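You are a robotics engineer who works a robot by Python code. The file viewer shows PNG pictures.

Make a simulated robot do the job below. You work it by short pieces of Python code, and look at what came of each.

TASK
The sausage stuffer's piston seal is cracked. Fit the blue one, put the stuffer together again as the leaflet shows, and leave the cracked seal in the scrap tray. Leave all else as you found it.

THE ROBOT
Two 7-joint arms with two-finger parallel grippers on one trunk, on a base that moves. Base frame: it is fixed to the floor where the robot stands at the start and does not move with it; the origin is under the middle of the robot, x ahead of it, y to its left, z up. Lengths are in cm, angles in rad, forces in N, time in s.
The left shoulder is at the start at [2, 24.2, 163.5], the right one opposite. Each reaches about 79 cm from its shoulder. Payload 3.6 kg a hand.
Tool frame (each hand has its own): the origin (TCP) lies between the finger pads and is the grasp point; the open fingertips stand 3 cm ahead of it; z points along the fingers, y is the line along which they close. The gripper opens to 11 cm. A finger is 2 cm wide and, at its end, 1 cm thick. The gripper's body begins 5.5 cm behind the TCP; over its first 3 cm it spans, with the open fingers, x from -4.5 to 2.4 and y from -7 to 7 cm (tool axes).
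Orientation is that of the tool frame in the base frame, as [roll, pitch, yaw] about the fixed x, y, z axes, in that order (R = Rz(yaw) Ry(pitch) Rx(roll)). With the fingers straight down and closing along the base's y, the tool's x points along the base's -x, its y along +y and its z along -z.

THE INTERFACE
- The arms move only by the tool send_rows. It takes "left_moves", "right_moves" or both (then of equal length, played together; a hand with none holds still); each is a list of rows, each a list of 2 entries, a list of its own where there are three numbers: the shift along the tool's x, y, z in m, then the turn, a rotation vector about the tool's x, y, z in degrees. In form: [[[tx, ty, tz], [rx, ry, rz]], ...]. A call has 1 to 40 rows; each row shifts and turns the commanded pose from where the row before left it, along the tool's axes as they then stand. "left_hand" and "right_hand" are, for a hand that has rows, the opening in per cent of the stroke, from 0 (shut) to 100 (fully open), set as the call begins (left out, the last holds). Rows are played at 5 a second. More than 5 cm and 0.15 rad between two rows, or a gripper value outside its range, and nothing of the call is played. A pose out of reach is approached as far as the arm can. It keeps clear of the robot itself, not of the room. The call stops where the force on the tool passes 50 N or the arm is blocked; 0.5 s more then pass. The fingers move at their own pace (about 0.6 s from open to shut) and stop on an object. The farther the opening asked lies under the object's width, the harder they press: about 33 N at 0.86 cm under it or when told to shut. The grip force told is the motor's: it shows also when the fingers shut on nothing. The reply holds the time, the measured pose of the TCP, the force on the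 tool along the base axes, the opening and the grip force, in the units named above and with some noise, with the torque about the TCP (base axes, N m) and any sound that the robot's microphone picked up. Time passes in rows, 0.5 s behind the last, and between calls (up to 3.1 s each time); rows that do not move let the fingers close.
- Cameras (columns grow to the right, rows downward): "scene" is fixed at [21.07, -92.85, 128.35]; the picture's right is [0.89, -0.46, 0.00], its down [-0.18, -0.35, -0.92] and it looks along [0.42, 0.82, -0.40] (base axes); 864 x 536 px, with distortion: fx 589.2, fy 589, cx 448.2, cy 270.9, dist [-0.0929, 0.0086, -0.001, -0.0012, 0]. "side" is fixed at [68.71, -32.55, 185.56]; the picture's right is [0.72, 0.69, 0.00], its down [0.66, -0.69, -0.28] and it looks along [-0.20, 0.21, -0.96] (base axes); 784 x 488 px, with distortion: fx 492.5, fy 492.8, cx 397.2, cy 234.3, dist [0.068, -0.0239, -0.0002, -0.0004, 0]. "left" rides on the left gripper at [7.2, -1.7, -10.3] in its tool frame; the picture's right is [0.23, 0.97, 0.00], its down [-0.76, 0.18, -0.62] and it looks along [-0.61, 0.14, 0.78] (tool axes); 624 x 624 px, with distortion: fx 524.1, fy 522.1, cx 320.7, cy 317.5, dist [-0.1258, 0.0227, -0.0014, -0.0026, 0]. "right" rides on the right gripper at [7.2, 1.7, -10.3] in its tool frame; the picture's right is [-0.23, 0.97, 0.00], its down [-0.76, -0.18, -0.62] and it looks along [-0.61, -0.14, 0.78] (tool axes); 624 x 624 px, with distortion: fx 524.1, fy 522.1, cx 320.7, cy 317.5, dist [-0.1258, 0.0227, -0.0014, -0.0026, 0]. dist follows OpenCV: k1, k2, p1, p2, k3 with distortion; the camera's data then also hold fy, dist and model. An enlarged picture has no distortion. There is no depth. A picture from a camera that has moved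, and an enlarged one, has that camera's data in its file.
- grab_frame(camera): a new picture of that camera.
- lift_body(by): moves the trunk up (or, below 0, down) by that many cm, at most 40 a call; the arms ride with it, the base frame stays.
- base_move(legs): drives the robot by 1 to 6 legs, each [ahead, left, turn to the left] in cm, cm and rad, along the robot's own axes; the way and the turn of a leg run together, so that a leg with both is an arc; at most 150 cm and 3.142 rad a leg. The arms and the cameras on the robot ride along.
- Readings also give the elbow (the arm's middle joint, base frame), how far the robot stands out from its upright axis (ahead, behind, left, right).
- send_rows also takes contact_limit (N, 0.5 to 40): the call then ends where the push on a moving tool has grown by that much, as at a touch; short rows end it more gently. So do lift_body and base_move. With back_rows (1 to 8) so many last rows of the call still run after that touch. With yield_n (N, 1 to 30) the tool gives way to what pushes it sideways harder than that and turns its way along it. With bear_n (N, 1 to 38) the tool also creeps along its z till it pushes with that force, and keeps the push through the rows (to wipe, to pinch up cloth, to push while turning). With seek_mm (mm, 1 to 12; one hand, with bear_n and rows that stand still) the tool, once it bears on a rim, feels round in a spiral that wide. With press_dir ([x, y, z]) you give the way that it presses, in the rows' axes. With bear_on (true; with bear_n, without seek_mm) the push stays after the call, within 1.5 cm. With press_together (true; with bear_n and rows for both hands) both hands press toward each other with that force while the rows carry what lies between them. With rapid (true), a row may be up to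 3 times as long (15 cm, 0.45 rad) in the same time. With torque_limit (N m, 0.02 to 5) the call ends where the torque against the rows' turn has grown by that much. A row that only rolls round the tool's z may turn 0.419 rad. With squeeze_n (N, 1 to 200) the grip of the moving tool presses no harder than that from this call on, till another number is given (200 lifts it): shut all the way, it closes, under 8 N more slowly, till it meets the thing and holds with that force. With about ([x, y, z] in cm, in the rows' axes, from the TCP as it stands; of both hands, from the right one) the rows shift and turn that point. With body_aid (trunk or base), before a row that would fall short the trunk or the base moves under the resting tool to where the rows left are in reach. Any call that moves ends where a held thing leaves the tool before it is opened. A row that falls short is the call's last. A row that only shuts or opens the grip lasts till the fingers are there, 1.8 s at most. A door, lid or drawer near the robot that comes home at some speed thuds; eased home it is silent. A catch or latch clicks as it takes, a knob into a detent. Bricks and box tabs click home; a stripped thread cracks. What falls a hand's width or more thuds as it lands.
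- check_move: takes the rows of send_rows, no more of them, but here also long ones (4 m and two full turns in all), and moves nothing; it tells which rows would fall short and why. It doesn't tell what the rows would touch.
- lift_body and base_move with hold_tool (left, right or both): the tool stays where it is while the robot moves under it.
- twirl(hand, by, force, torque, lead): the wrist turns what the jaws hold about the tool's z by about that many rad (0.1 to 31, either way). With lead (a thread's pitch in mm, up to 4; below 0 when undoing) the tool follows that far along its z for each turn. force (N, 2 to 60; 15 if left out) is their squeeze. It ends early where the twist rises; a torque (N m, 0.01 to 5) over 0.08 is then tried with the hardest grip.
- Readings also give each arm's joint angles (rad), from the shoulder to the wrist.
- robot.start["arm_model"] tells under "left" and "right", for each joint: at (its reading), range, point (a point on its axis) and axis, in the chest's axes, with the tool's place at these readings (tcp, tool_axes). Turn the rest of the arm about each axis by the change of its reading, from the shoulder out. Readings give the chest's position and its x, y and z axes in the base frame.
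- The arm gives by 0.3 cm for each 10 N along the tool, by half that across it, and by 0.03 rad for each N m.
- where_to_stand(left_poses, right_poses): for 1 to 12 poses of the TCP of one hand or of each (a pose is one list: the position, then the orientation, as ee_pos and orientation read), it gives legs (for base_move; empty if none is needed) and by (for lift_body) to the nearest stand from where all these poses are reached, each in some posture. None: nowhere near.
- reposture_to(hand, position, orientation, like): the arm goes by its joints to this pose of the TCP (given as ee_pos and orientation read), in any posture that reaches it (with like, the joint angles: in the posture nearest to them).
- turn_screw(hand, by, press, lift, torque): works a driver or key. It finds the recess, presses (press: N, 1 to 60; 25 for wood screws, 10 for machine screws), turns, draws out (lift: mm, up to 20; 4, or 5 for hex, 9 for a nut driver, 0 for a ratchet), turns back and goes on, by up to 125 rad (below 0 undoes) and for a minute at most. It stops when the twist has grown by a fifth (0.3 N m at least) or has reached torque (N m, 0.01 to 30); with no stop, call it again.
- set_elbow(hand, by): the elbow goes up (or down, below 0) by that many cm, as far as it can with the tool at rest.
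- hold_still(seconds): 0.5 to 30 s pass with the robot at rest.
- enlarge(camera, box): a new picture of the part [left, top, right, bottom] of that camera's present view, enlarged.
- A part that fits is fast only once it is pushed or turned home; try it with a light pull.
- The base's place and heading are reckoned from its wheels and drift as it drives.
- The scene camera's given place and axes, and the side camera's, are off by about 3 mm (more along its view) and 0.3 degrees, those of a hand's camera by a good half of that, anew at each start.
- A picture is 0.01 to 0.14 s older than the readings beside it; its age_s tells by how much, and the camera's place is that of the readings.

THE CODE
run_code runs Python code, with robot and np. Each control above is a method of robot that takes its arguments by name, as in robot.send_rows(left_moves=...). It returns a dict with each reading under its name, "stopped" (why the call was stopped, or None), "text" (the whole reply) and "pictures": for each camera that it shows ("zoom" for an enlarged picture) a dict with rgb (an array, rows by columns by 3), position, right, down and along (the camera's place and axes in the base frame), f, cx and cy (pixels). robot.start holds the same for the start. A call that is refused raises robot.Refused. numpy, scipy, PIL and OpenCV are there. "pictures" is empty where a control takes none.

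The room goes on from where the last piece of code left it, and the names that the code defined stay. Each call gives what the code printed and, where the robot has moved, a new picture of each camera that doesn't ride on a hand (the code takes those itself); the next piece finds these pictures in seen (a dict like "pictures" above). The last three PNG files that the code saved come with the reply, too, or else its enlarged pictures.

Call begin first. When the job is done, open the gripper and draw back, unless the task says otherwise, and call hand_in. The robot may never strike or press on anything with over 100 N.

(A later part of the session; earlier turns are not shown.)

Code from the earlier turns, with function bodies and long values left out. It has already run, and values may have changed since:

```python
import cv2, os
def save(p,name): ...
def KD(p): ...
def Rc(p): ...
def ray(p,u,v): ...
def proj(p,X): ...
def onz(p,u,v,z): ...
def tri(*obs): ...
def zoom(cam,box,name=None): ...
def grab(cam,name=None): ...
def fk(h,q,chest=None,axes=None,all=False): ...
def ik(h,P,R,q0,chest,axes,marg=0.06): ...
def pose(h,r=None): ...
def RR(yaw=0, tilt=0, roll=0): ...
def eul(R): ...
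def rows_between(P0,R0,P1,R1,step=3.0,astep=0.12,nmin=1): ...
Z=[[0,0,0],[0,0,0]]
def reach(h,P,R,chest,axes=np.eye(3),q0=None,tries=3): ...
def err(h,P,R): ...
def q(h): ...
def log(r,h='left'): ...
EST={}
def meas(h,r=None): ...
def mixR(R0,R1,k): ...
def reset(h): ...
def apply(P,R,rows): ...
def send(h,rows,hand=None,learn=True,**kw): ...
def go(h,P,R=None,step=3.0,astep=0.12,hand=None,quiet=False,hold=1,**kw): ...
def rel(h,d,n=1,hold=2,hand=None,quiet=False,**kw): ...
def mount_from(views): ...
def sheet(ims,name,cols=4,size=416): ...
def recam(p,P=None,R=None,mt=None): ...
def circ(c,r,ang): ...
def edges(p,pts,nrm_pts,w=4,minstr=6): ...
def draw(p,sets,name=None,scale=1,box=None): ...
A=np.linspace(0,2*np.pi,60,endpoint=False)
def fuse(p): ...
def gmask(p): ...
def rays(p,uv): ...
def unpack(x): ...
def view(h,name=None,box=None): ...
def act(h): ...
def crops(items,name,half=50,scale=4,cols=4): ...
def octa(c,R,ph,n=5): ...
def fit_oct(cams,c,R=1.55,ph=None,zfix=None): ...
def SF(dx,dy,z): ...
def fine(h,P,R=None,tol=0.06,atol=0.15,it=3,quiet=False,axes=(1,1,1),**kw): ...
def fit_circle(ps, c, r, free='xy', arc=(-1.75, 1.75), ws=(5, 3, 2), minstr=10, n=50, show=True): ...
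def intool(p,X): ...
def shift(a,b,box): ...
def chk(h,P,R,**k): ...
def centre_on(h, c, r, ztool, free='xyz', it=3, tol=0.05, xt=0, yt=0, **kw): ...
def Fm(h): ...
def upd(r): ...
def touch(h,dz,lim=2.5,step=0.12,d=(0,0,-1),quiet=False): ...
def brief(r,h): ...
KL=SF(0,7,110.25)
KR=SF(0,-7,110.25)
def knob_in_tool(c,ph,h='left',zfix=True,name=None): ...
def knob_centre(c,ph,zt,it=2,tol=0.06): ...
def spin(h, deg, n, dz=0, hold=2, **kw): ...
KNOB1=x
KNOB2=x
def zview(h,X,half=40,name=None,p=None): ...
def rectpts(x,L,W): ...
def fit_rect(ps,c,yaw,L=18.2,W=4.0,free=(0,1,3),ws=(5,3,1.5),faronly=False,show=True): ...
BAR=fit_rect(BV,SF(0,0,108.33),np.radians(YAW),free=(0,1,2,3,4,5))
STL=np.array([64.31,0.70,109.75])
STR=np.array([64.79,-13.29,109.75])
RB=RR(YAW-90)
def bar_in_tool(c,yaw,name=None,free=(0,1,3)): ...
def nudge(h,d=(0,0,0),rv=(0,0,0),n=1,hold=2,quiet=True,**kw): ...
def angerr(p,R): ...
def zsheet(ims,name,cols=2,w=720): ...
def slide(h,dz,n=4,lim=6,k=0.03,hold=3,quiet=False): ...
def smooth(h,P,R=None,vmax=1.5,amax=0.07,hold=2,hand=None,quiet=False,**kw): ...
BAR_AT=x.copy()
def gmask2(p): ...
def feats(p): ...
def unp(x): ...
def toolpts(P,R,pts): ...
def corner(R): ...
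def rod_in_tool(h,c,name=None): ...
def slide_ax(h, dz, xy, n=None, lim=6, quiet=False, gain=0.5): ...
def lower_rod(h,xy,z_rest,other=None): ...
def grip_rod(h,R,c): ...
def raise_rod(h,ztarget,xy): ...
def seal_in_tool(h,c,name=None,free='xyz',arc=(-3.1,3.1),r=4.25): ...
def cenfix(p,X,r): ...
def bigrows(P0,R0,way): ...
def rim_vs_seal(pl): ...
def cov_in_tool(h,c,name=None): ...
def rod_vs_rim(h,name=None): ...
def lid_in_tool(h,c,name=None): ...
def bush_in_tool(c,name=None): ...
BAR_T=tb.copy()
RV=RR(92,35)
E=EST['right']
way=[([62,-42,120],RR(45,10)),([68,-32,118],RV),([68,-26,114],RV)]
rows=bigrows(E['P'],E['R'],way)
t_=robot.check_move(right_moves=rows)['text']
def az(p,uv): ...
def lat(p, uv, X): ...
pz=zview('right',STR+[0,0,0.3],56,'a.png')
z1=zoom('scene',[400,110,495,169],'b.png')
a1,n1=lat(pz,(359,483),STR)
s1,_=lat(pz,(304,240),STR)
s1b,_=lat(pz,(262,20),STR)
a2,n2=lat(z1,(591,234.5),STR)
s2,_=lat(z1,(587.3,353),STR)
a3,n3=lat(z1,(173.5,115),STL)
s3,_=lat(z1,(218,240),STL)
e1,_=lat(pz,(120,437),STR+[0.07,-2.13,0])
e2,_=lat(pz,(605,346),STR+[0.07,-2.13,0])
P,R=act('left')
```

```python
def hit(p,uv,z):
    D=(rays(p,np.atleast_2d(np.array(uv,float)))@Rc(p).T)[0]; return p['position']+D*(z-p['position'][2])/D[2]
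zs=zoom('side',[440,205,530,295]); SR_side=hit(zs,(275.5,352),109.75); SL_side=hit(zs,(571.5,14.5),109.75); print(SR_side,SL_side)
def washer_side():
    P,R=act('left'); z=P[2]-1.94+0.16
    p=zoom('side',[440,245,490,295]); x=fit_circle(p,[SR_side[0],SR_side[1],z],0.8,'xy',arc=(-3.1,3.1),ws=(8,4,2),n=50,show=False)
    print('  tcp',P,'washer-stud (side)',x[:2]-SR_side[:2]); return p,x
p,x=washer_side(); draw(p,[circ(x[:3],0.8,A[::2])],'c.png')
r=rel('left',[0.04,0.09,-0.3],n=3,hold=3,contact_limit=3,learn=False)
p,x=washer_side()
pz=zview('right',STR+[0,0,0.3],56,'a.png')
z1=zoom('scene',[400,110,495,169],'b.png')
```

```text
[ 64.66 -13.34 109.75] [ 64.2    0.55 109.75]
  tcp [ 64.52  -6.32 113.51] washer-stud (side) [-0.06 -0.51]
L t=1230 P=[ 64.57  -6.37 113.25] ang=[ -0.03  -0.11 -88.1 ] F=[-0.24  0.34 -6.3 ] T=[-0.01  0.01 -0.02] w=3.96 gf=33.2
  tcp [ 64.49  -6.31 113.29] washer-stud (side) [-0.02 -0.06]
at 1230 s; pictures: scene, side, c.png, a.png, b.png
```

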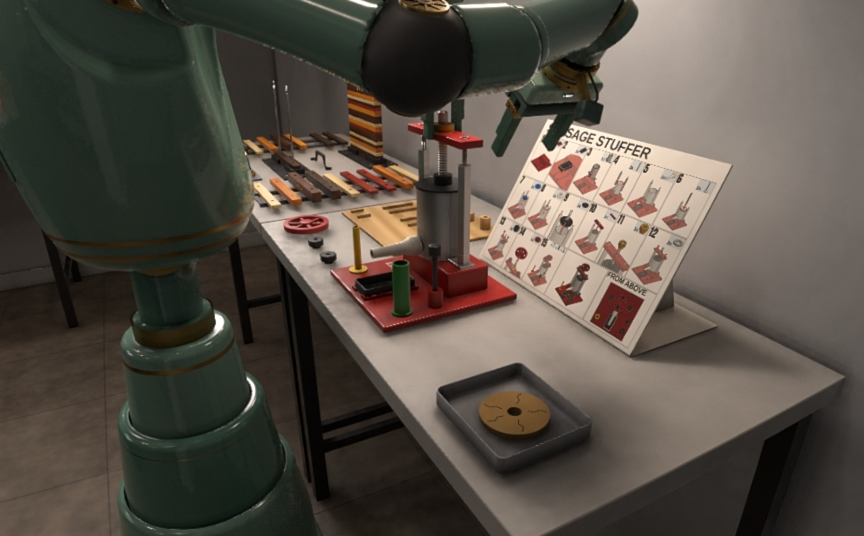

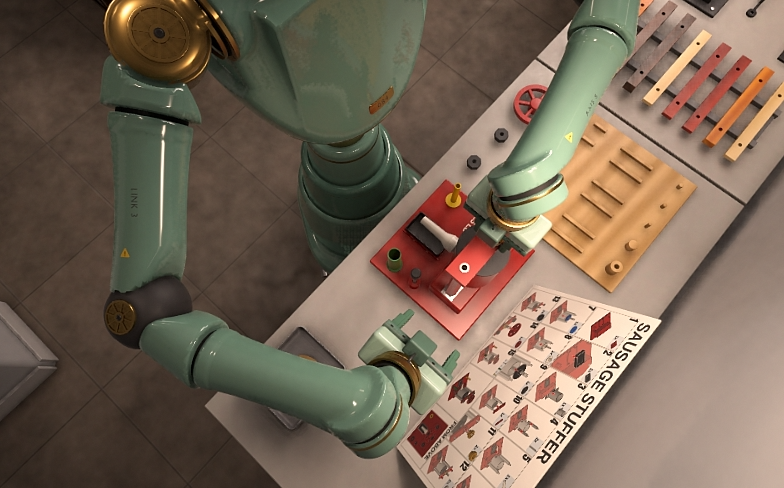

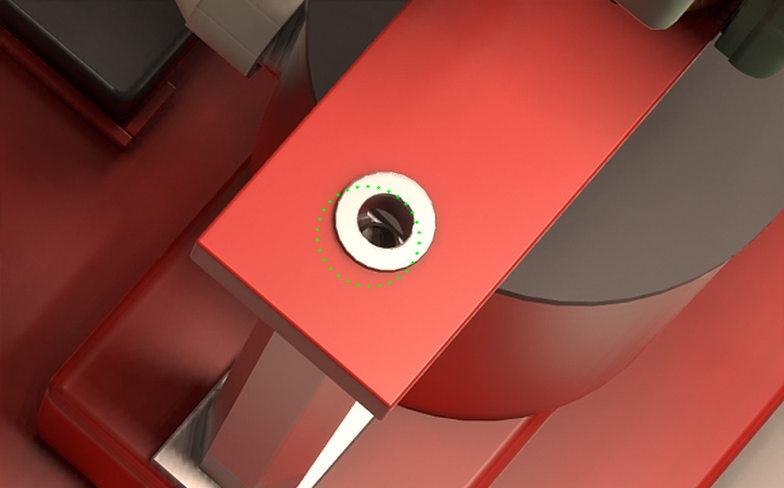

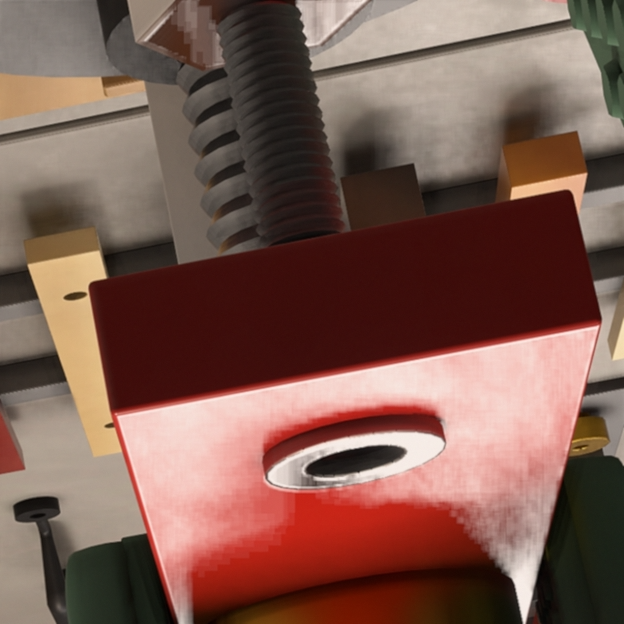

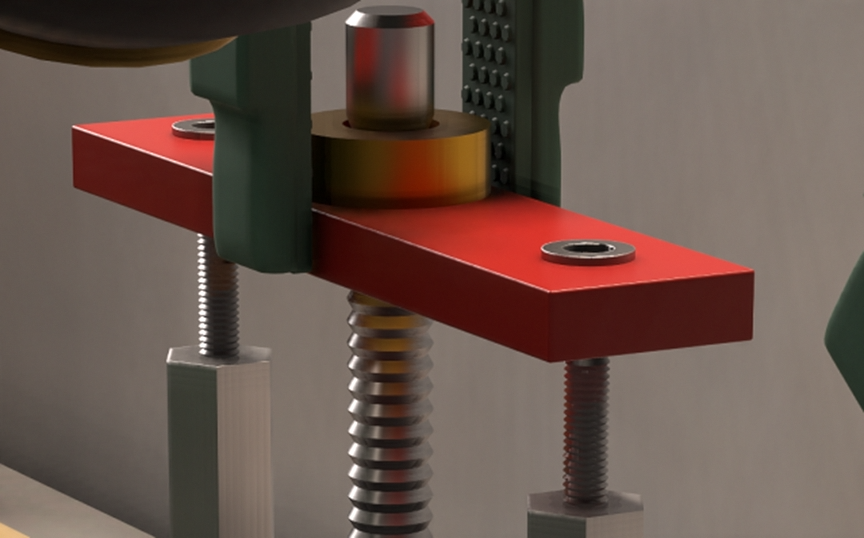

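```python
r=rel('left',[0.03,0.05,-0.2],n=2,hold=2,contact_limit=2.5,learn=False)
r=rel('left',[0,0,-0.9],n=9,hold=3,contact_limit=2.5,learn=False)
p,x=washer_side(); draw(p,[circ(x[:3],0.8,A[::2])],'c.png')
pz=zview('right',STR+[0,0,-0.3],56,'a.png')
z1=zoom('scene',[400,110,495,169],'b.png')
```

```text
L t=1231 P=[ 64.41  -6.24 112.97] ang=[ -0.03  -0.11 -88.1 ] F=[ 0.18  0.33 -6.36] T=[ 0.   -0.03 -0.03] w=3.96 gf=32.5
L t=1233 P=[ 64.67  -6.15 112.31] ang=[ -0.03  -0.11 -88.1 ] F=[ 0.15  0.33 -6.28] T=[ 0.01  0.01 -0.01] w=3.96 gf=31.8
  tcp [ 64.61  -6.12 112.29] washer-stud (side) [0.75 0.64]
at 1233 s; pictures: scene, side, c.png, a.png, b.png
```

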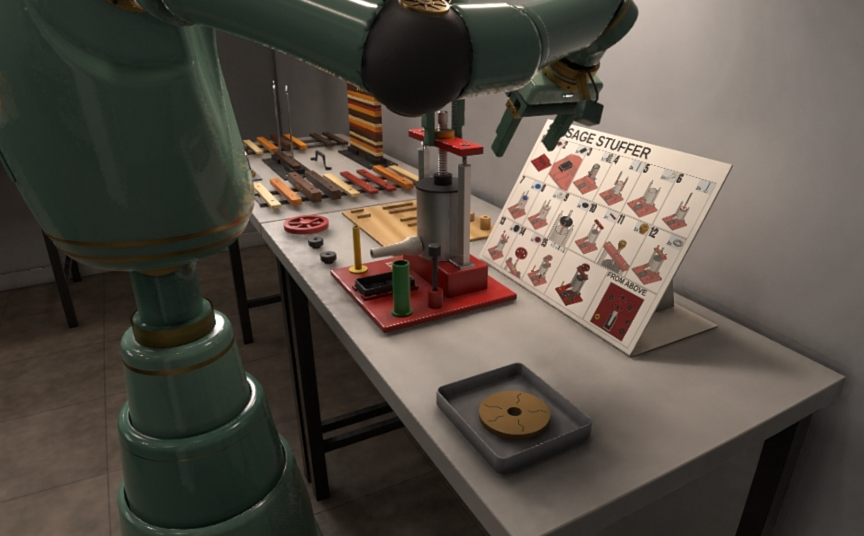

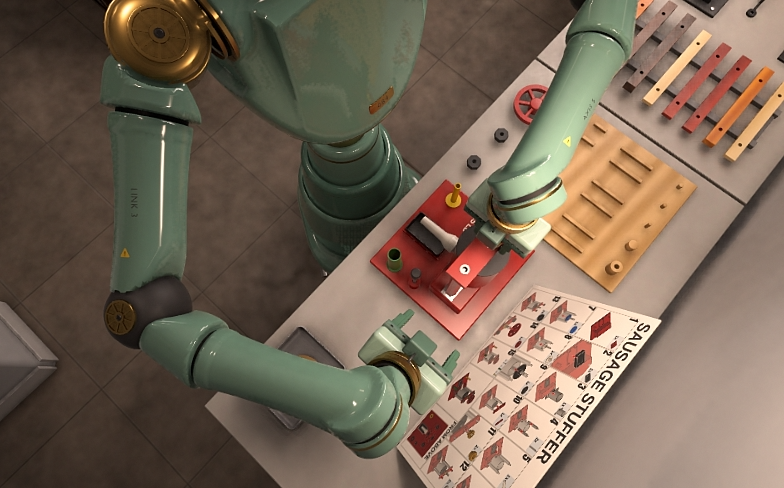

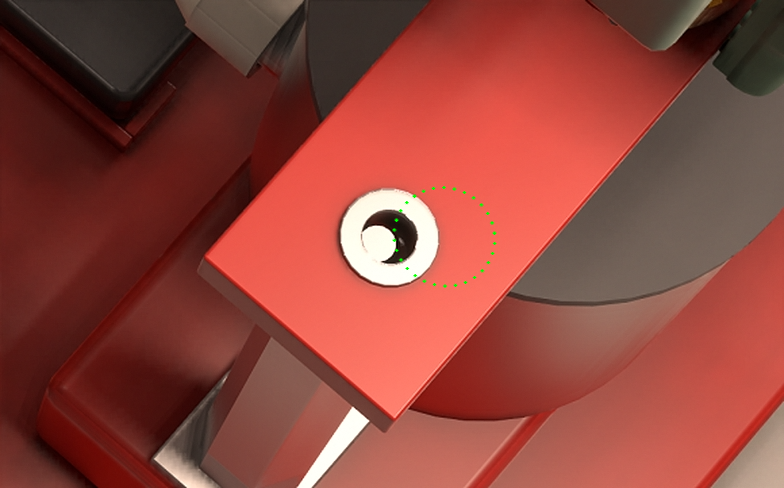

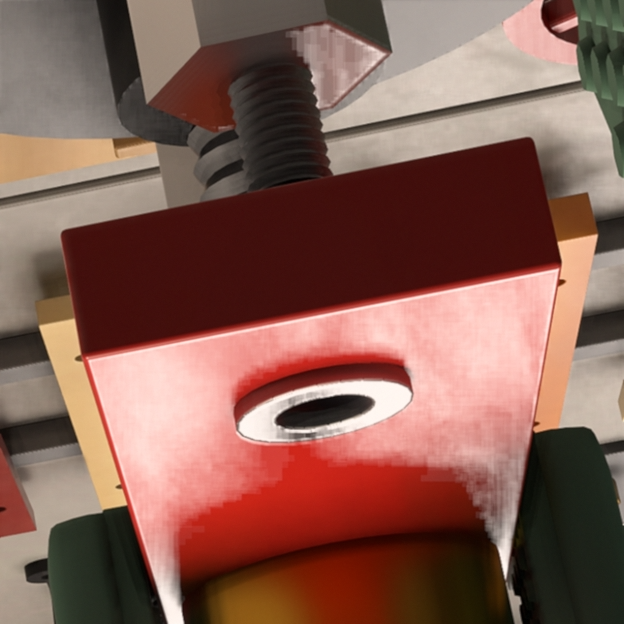

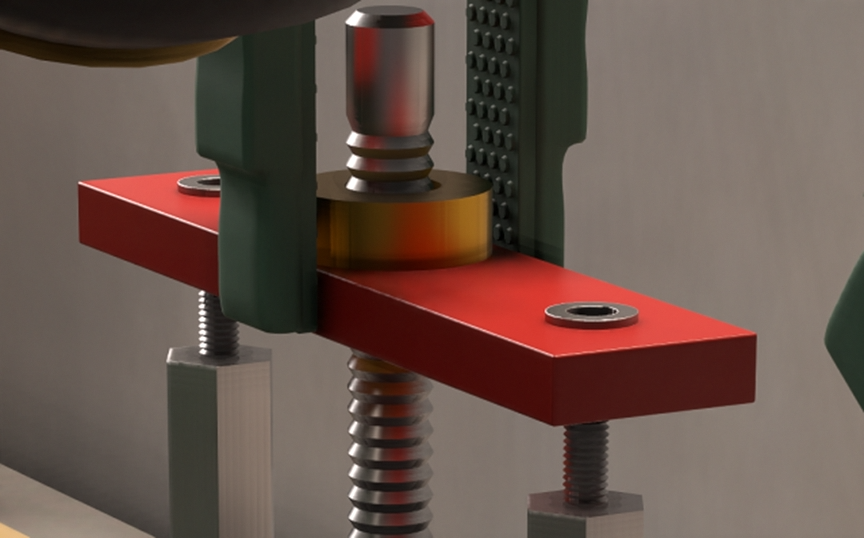

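```python
def washer_side2(name=None):
    P,R=act('left'); z=P[2]-1.94+0.16
    p=zoom('side',[440,245,490,295]); im=np.asarray(p['rgb']).astype(int)
    u,v=proj(p,np.array([SR_side[0],SR_side[1],z]))
    m=((im[...,1]>190)&(im[...,2]>170)).astype(np.uint8)
    yy,xx=np.mgrid[:m.shape[0],:m.shape[1]]; m[(xx-u)**2+(yy-v)**2>80**2]=0
    cs,_=cv2.findContours(m,cv2.RETR_EXTERNAL,cv2.CHAIN_APPROX_NONE); c=max(cs,key=cv2.contourArea)
    (cu,cv_),(a,b),_=cv2.fitEllipse(cv2.convexHull(c))
    X=hit(p,(cu,cv_),z); print('  tcp',P,'washer px',round(cu,1),round(cv_,1),round(a),round(b),'washer-stud',X[:2]-SR_side[:2])
    if name: draw(p,[circ(X,0.8,A[::2]),circ(SR_side,0.3,A[::4])],name,2,box=[280,140,500,340])
    return X[:2]-SR_side[:2]
d=washer_side2('c.png')
zs=zoom('side',[440,245,490,295]); print(hit(zs,(378.5,243.5),109.75),SR_side)
a1,n1=lat(pz,(324,411),STR); s1,_=lat(pz,(284,160),STR); s1b,_=lat(pz,(273,90),STR)
a2,n2=lat(z1,(592.3,311.5),STR); s2,_=lat(z1,(586.3,440),STR)
print('right cam washer-stud',a1-s1,a1-s1b,'scene',a2-s2, np.linalg.solve(np.array([n1,n2]),[a1-s1,a2-s2]))
a3,n3=lat(z1,(177.5,184),STL); s3,_=lat(z1,(218.5,310),STL); print('left washer edge',a3-s3-0.8)
```

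```text
tcp [ 64.61  -6.12 112.29] washer px 389.5 236.6 95 98 washer-stud [0.13 0.03]
[ 64.7  -13.32 109.75] [ 64.66 -13.34 109.75]
right cam washer-stud -0.09379273578413107 -0.1222412331416291 scene -0.07794122274271098 [0.09 0.01]
left washer edge -0.05321653839654483
at 1233 s; pictures: c.png
```

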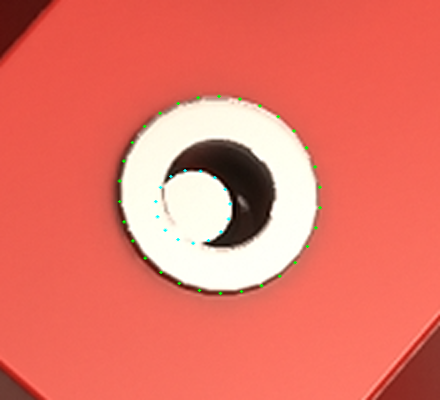

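```python
SR_side=np.array([64.69,-13.325,109.75])
d=washer_side2()
for k in range(5):
    z=act('left')[0][2]
    e=np.array([0,-0.03])-d; assert np.linalg.norm(e)<0.4
    dz=-min(0.2,max(0,z-111.8))
    if np.linalg.norm(e)<0.045 and z<111.9: break
    r=rel('left',[*(0.7*e),dz],n=2,hold=3,contact_limit=2.5,learn=False)
    d=washer_side2('c.png')
pz=zview('right',STR+[0,0,-0.3],56,'a.png')
z1=zoom('scene',[400,110,495,169],'b.png')
```

```text
tcp [ 64.61  -6.12 112.29] washer px 389.5 236.6 95 98 washer-stud [0.1  0.02]
L t=1234 P=[ 64.45  -6.28 111.92] ang=[ -0.03  -0.11 -88.1 ] F=[ 0.07  0.4  -6.27] T=[ 0.03 -0.01  0.  ] w=3.96 gf=33.3
  tcp [ 64.41  -6.25 112.01] washer px 378.0 237.1 95 98 washer-stud [-0.04 -0.04]
L t=1236 P=[ 64.52  -6.2  111.75] ang=[ -0.03  -0.11 -88.1 ] F=[ 0.19 -0.24 -6.03] T=[0.   0.02 0.01] w=3.96 gf=32.3
  tcp [ 64.48  -6.18 111.78] washer px 376.4 238.5 94 97 washer-stud [-0.06 -0.02]
L t=1237 P=[ 64.52  -6.21 111.76] ang=[ -0.03  -0.11 -88.1 ] F=[-0.03 -0.13 -6.48] T=[0.05 0.03 0.  ] w=3.96 gf=32.5
  tcp [ 64.49  -6.18 111.78] washer px 376.6 238.8 94 97 washer-stud [-0.05 -0.02]
L t=1238 P=[ 64.56  -6.24 111.79] ang=[ -0.03  -0.11 -88.1 ] F=[ 0.02  0.59 -6.63] T=[ 0.03 -0.01  0.03] w=3.96 gf=32.9
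  tcp [ 64.56  -6.25 111.82] washer px 377.9 247.7 95 97 washer-stud [ 0.06 -0.12]
L t=1240 P=[ 64.46  -6.28 111.75] ang=[ -0.03  -0.11 -88.1 ] F=[ 0.25  1.97 -5.63] T=[ 0.07 -0.01 -0.04] w=3.96 gf=32.4
  tcp [ 64.41  -6.31 111.76] washer px 373.9 244.6 94 98 washer-stud [-0.02 -0.12]
at 1240 s; pictures: scene, side, c.png, a.png, b.png
```

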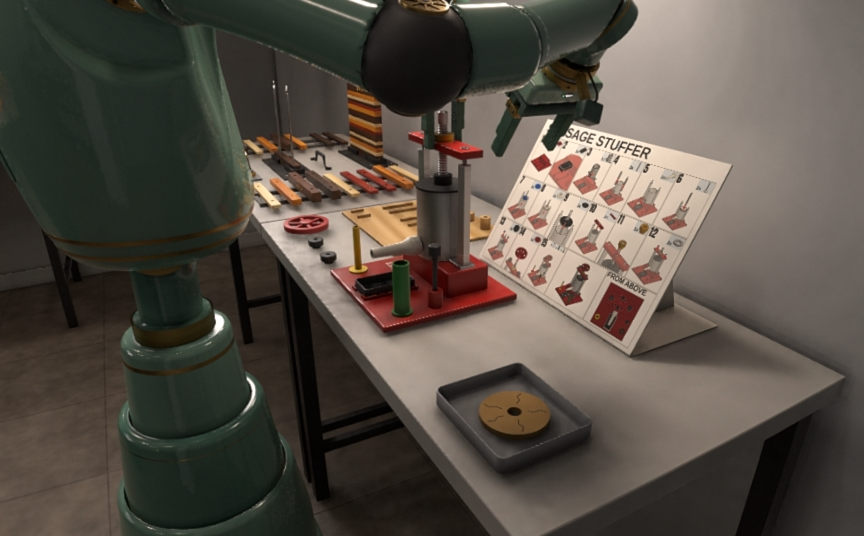

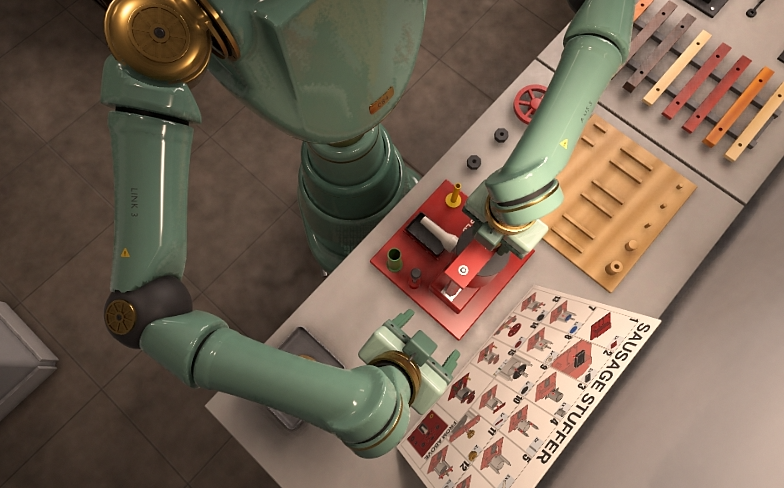

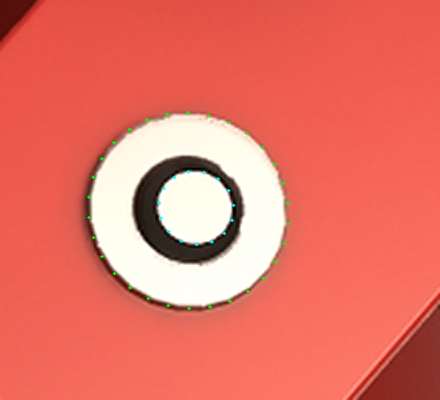

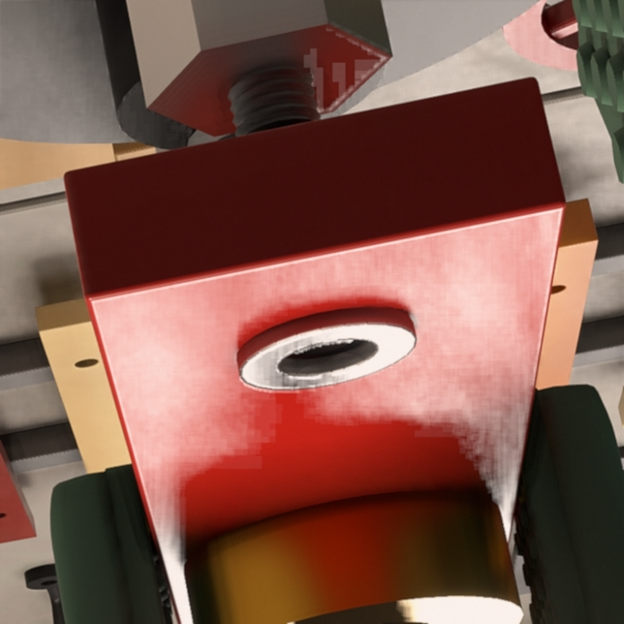

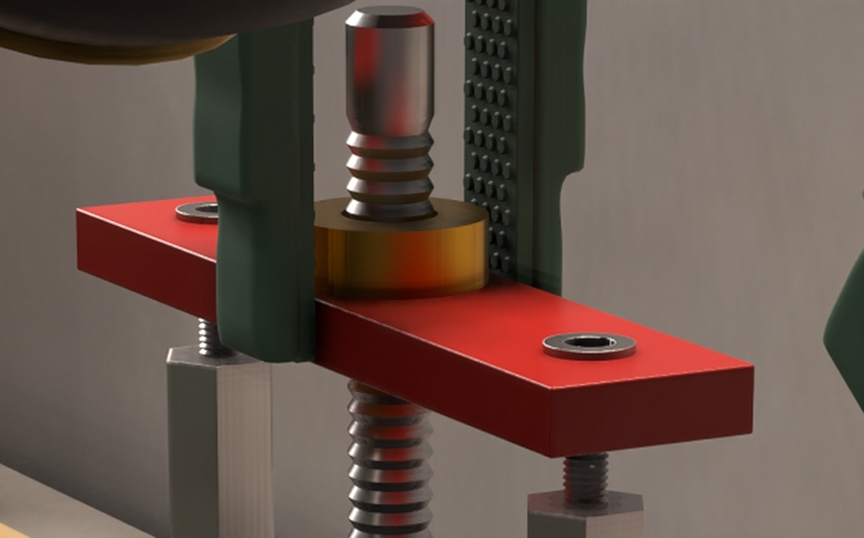

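```python
r=rel('left',[0.01,0.1,0],n=1,hold=3,learn=False)
d=washer_side2()
if np.linalg.norm(d-[0,-0.03])>0.075:
    r=rel('left',[*(0.6*(np.array([0,-0.03])-d)),0],n=1,hold=3,learn=False); d=washer_side2()
if np.linalg.norm(d-[0,-0.03])<0.09:
    r=rel('left',[0,0,-0.35],n=5,hold=3,contact_limit=2.5,learn=False)
d=washer_side2('c.png')
pz=zview('right',STR+[0,0,-0.3],56,'a.png')
z1=zoom('scene',[400,110,495,169],'b.png')
```

```text
L t=1241 P=[ 64.52  -6.22 111.74] ang=[ -0.03  -0.11 -88.1 ] F=[ 0.35  0.24 -6.56] T=[0.   0.03 0.01] w=3.96 gf=32.3
  tcp [ 64.45  -6.21 111.72] washer px 376.6 239.5 94 97 washer-stud [-0.05 -0.01]
L t=1242 P=[ 64.4   -6.24 111.46] ang=[ -0.03  -0.11 -88.1 ] F=[ 0.19 -0.04 -6.3 ] T=[-0.02  0.02  0.  ] w=3.96 gf=32.4
  tcp [ 64.42  -6.18 111.46] washer px 376.3 241.6 94 97 washer-stud [-0.04  0.02]
at 1242 s; pictures: scene, side, c.png, a.png, b.png
```

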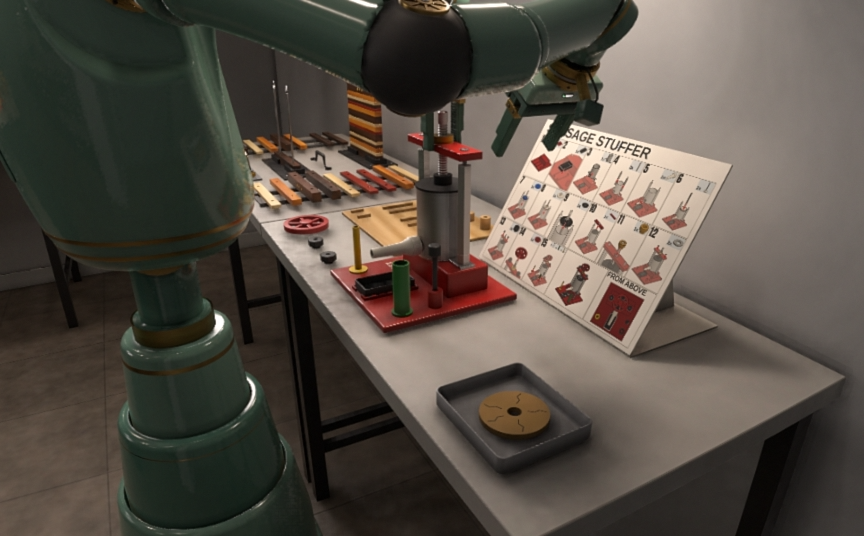

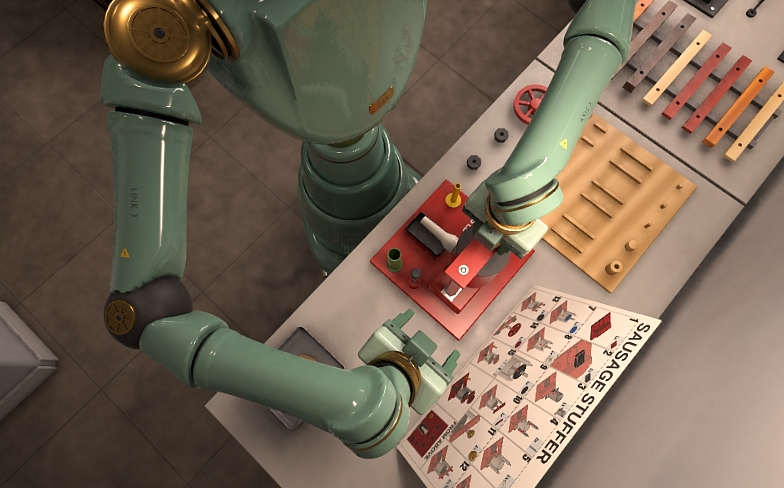

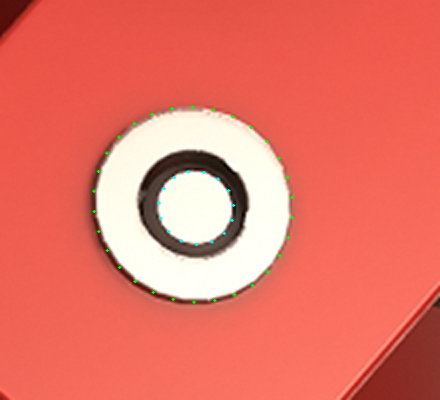

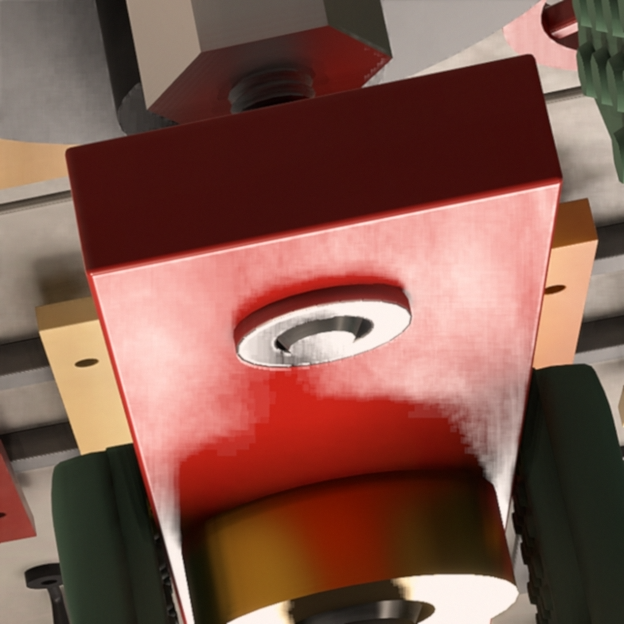

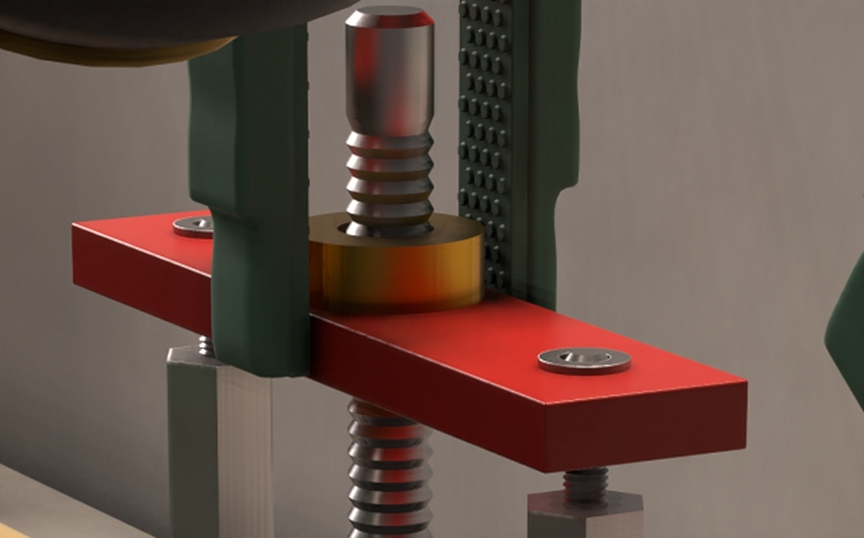

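```python
r=rel('left',[0.06,-0.02,-0.45],n=5,hold=3,contact_limit=3,learn=False)
z1=zoom('scene',[400,110,495,169],'a.png')
r=rel('left',[0,0,-0.5],n=5,hold=3,contact_limit=3,learn=False)
for k in range(8):
    r=rel('left',[0,0,-0.12],n=2,hold=3,contact_limit=9,learn=False)
    if Fm('left')[2]>0.5 or r['stopped']: break
print(act('left')[0])
pz=zview('right',STR+[0,0,-1],56,'c.png')
z1=zoom('scene',[400,110,495,169],'b.png')
```

```text
L t=1244 P=[ 64.57  -6.13 110.93] ang=[ -0.03  -0.11 -88.1 ] F=[-0.1  -0.17 -6.37] T=[0.04 0.   0.03] w=3.96 gf=32.5
L t=1246 P=[ 64.6   -6.16 110.51] ang=[ -0.03  -0.11 -88.1 ] F=[-0.09  0.19 -6.7 ] T=[ 0.    0.04 -0.03] w=3.96 gf=32.6
L t=1247 P=[ 64.54  -6.22 110.33] ang=[ -0.03  -0.11 -88.1 ] F=[ 0.34  0.09 -6.26] T=[ 0.01 -0.01  0.02] w=3.96 gf=32.5
L t=1248 P=[ 64.62  -6.2  110.19] ang=[ -0.03  -0.23 -88.1 ] F=[-0.19  0.1  -5.37] T=[-0.05 -0.03 -0.06] w=3.96 gf=32.6
L t=1250 P=[ 64.6   -6.2  110.19] ang=[  0.03  -0.23 -88.1 ] F=[ 0.41 -0.3  -1.35] T=[ 0.01 -0.03 -0.01] w=3.96 gf=32.2
L t=1251 P=[ 64.6   -6.2  110.19] ang=[  0.03  -0.23 -88.1 ] F=[ 1.17 -0.78  1.95] T=[-0.07 -0.04  0.03] w=3.96 gf=32.1
[ 64.56  -6.11 110.3 ]
at 1251 s; pictures: scene, side, a.png, c.png, b.png
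```

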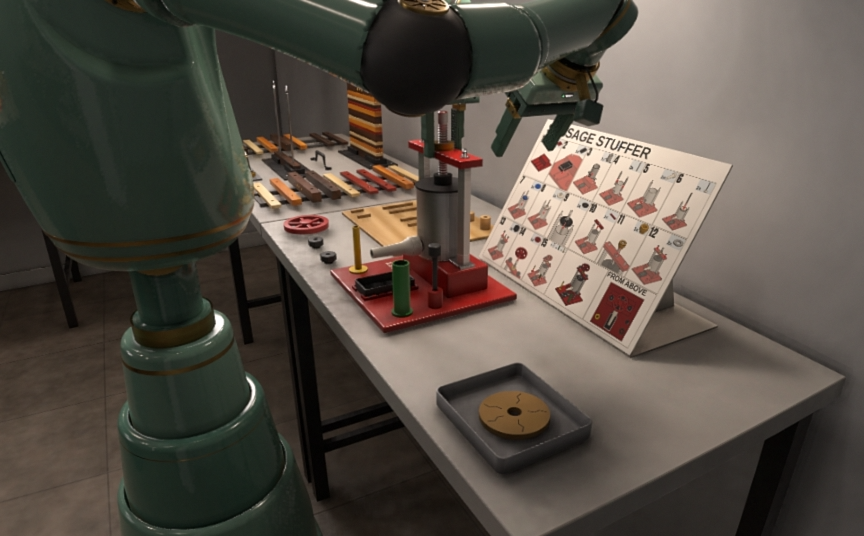

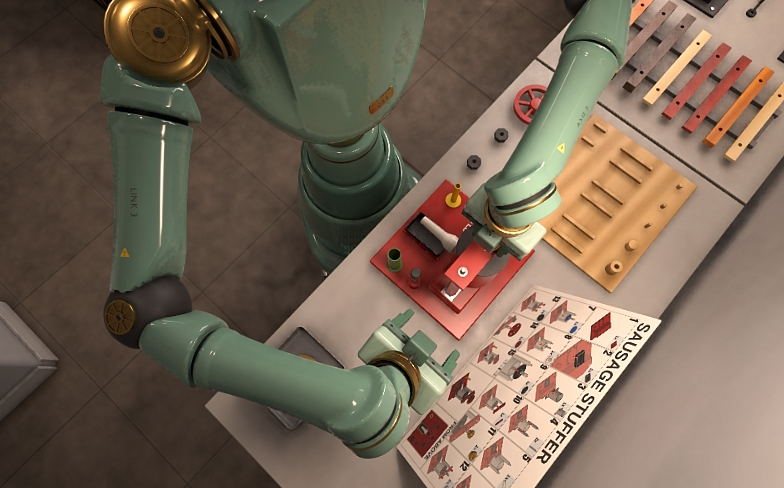

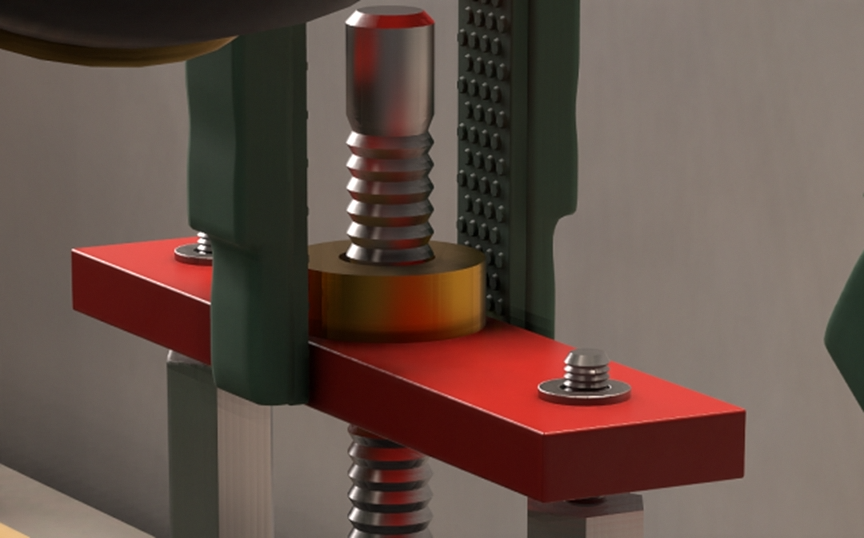

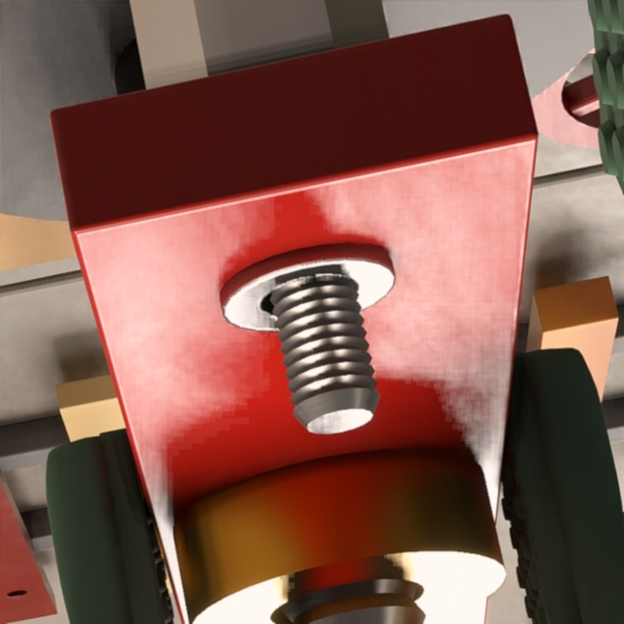

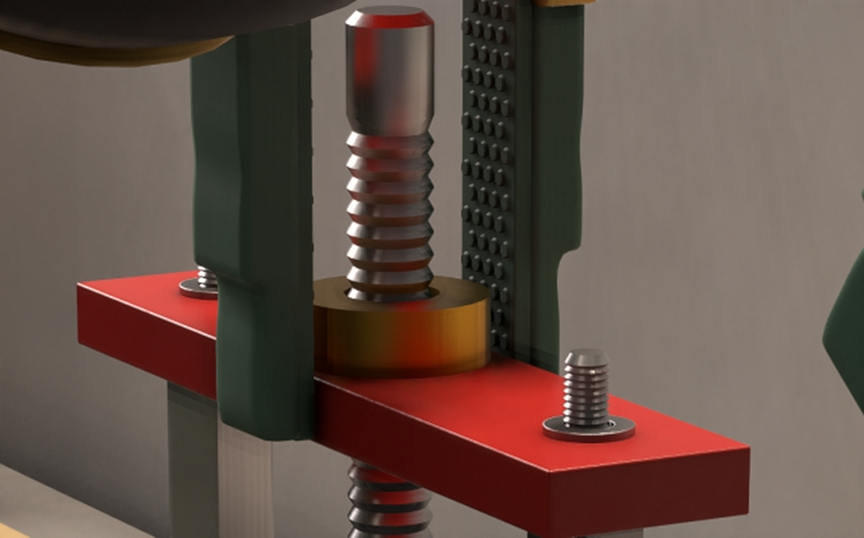

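```python
r=rel('left',[0,0,0.38],n=3,hold=2,learn=False)
r=rel('left',[-0.05,-0.07,0],n=1,hold=3,learn=False)
for k in range(6):
    r=rel('left',[0,0,-0.13],n=2,hold=3,contact_limit=9,learn=False)
    if Fm('left')[2]>-0.5 or r['stopped']: break
print(act('left')[0])
r=send('left',[Z]*5,hand=50); brief(r,'left')
r=rel('left',[0,0,3],n=6,contact_limit=4,learn=False)
r=rel('left',[0,0,7],n=5,contact_limit=4,learn=False)
reset('left')
r=go('left',[64.5,-2,124],RB)
p=view('left'); x=fit_rect(p,BAR[:3],BAR[3],BAR[4],BAR[5],free=(0,1,3),show=False); print(x,np.degrees(x[3]),BAR)
draw(p,[rectpts(x,x[4],x[5])[0]],'a.png',1.5)
z1=zoom('scene',[400,110,495,169],'b.png')
```

```text
L t=1252 P=[ 64.55  -6.12 110.5 ] ang=[ -0.03  -0.11 -88.1 ] F=[ 0.18 -0.04 -6.26] T=[-0.06 -0.01  0.02] w=3.96 gf=32.3
L t=1253 P=[ 64.4   -6.1  110.34] ang=[ -0.03  -0.11 -88.1 ] F=[-0.09  0.18 -6.66] T=[ 0.02 -0.02 -0.01] w=3.96 gf=32.7
L t=1254 P=[ 64.42  -6.12 110.28] ang=[ -0.03  -0.11 -88.1 ] F=[-0.06 -0.52 -6.29] T=[ 0.04  0.02 -0.04] w=3.96 gf=32.6
L t=1255 P=[ 64.43  -6.19 110.28] ang=[  0.03  -0.23 -88.1 ] F=[ 0.31  0.07 -5.01] T=[-0.14 -0.05  0.  ] w=3.96 gf=32.7
L t=1256 P=[ 64.43  -6.19 110.28] ang=[  0.03  -0.23 -88.1 ] F=[ 0.83 -0.37 -2.14] T=[ 0.01 -0.03  0.01] w=3.96 gf=32.2
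L t=1258 P=[ 64.43  -6.19 110.28] ang=[  0.03  -0.23 -88.1 ] F=[ 1.08 -0.93 -1.5 ] T=[-0.01 -0.01 -0.01] w=3.96 gf=32.3
L t=1259 P=[ 64.43  -6.19 110.28] ang=[  0.03  -0.23 -88.1 ] F=[ 0.62 -2.58  3.61] T=[ 0.   -0.01  0.  ] w=3.96 gf=32.7
[ 64.45  -6.22 110.27]
L t=1261 P=[ 64.34  -6.16 110.26] ang=[ -0.03  -0.11 -88.1 ] F=[-0.17 -0.14 -1.07] T=[-0.01  0.01  0.  ] w=5.45 gf=0.1
L t=1263 P=[ 64.48  -6.31 112.94] ang=[ -0.03  -0.11 -88.1 ] F=[-0.44  0.2   0.09] T=[ 0.    0.   -0.01] w=5.45 gf=0.0
L t=1266 P=[ 64.65  -6.23 119.83] ang=[ -0.03  -0.11 -88.1 ] F=[-0.11  0.04 -0.02] T=[-0.01  0.01  0.02] w=5.45 gf=0.1
L t=1267 P=[ 64.25  -2.   124.17] ang=[  0.21   0.29 -87.98] F=[ 0.2  0.8 -0.2] T=[ 0.   -0.02 -0.02] w=5.45 gf=0.0
[ 64.41  -6.28 108.35   0.04  18.26   3.95] 2.0279028786204445 [ 64.53  -6.28 108.35   0.04  18.26   3.95]
at 1267 s; pictures: scene, side, a.png, b.png
```

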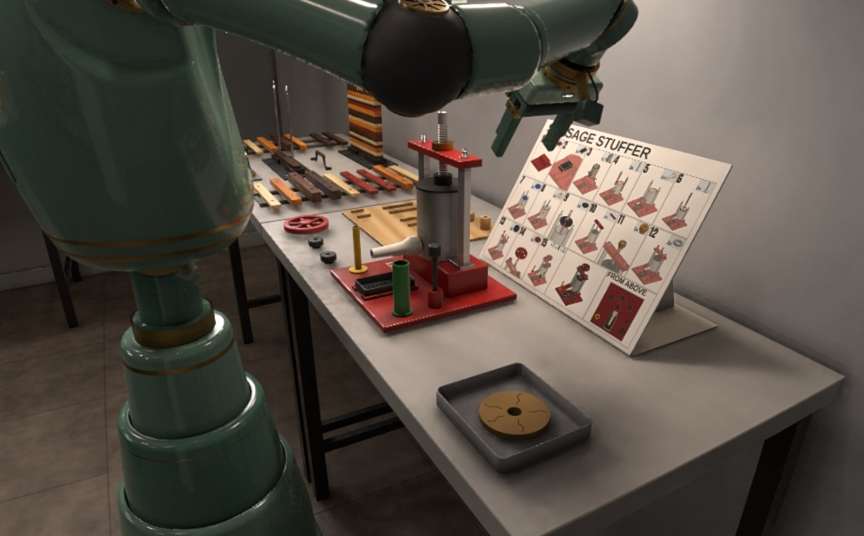

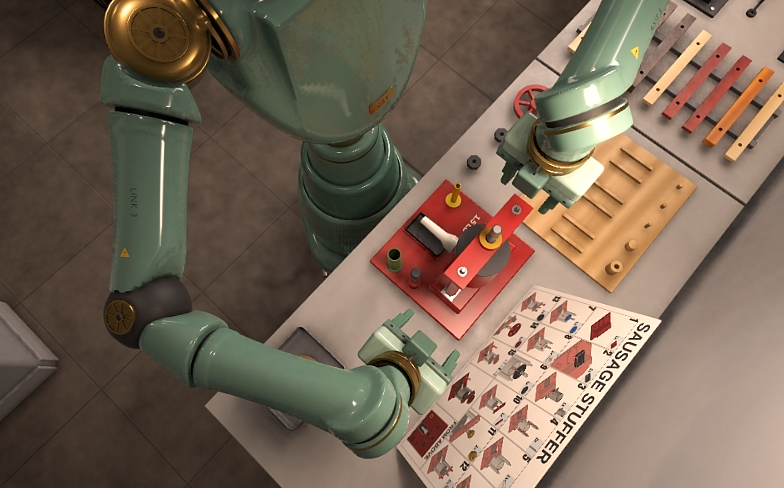

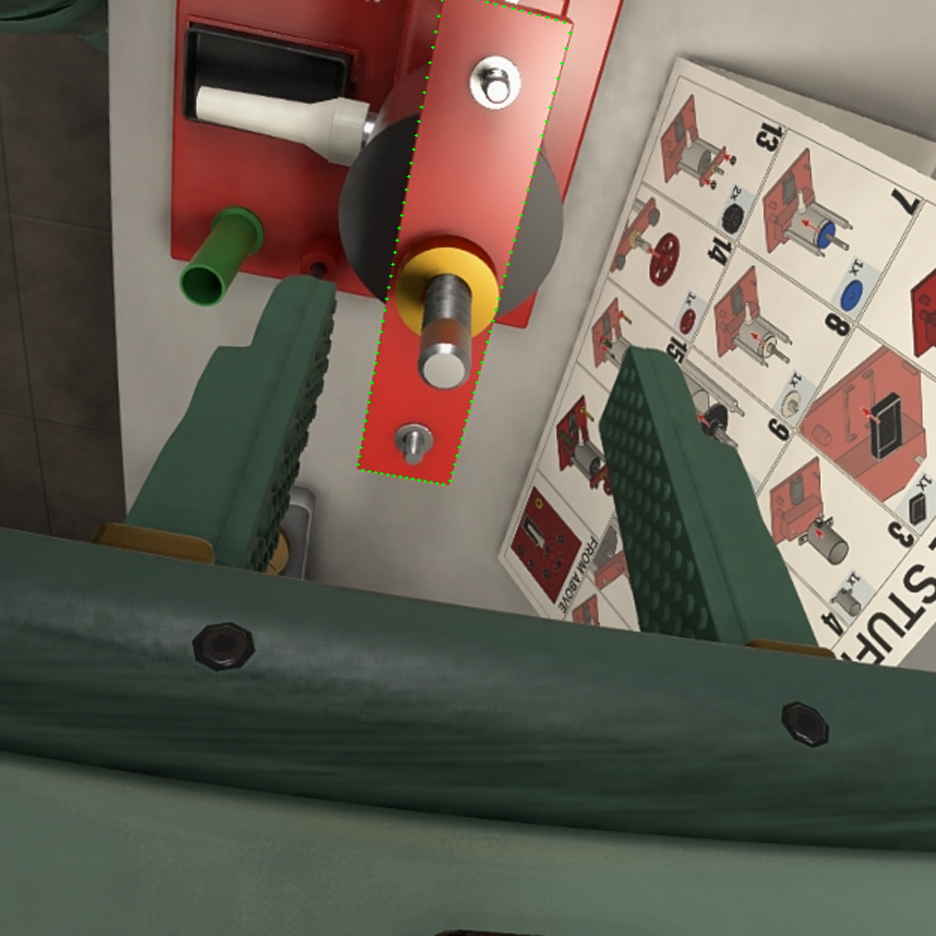

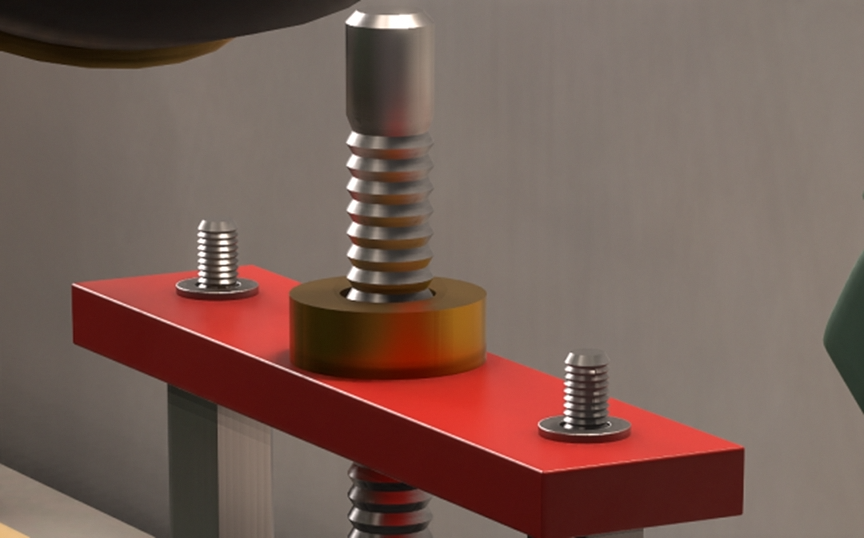

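```python
import linecache
ks=sorted([k for k in linecache.cache if k.startswith('code')],key=lambda s:int(s[4:]))
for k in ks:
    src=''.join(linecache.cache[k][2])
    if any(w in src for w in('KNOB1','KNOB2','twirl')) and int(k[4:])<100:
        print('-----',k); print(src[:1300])
print(KL,KR,KNOB1,KNOB2)
```

```text
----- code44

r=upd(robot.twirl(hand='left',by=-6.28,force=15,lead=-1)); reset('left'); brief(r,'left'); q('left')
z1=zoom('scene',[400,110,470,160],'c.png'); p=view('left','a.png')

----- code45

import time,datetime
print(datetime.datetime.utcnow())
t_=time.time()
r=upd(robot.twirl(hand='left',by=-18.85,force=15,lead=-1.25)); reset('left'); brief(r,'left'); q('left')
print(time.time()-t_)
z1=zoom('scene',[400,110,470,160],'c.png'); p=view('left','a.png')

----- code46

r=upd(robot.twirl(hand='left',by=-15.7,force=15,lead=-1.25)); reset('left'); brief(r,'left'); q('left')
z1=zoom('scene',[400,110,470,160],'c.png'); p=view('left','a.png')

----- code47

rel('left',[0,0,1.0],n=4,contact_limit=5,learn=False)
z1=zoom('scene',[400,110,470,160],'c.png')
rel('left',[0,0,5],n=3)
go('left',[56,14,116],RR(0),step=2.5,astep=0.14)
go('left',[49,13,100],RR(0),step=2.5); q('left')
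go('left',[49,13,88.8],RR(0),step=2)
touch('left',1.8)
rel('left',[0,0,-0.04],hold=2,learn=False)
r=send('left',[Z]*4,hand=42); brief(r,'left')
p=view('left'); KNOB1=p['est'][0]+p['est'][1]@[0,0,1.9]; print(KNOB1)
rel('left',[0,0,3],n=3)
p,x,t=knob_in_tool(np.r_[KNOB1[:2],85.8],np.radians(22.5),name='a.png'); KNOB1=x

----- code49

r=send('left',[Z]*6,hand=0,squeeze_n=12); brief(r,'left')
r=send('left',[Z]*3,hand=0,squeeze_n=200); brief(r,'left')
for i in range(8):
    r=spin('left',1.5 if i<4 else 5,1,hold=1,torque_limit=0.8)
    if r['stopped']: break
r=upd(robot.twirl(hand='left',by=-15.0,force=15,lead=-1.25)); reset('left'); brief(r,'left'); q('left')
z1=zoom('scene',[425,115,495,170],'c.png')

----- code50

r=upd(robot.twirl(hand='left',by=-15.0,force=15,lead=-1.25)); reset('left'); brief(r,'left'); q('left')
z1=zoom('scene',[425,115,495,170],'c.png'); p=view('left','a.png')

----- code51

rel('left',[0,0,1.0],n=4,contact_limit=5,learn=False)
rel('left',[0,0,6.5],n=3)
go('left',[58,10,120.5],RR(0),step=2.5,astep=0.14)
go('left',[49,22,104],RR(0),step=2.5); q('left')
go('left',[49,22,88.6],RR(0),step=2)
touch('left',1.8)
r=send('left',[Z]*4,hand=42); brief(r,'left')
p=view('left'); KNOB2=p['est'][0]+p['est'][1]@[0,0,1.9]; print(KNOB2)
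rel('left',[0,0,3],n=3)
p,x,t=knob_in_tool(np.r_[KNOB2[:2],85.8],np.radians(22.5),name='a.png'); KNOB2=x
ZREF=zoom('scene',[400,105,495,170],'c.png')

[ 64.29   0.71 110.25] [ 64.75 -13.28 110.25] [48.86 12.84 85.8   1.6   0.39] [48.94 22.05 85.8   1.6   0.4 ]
at 1267 s; pictures: none, as the robot has not moved
```

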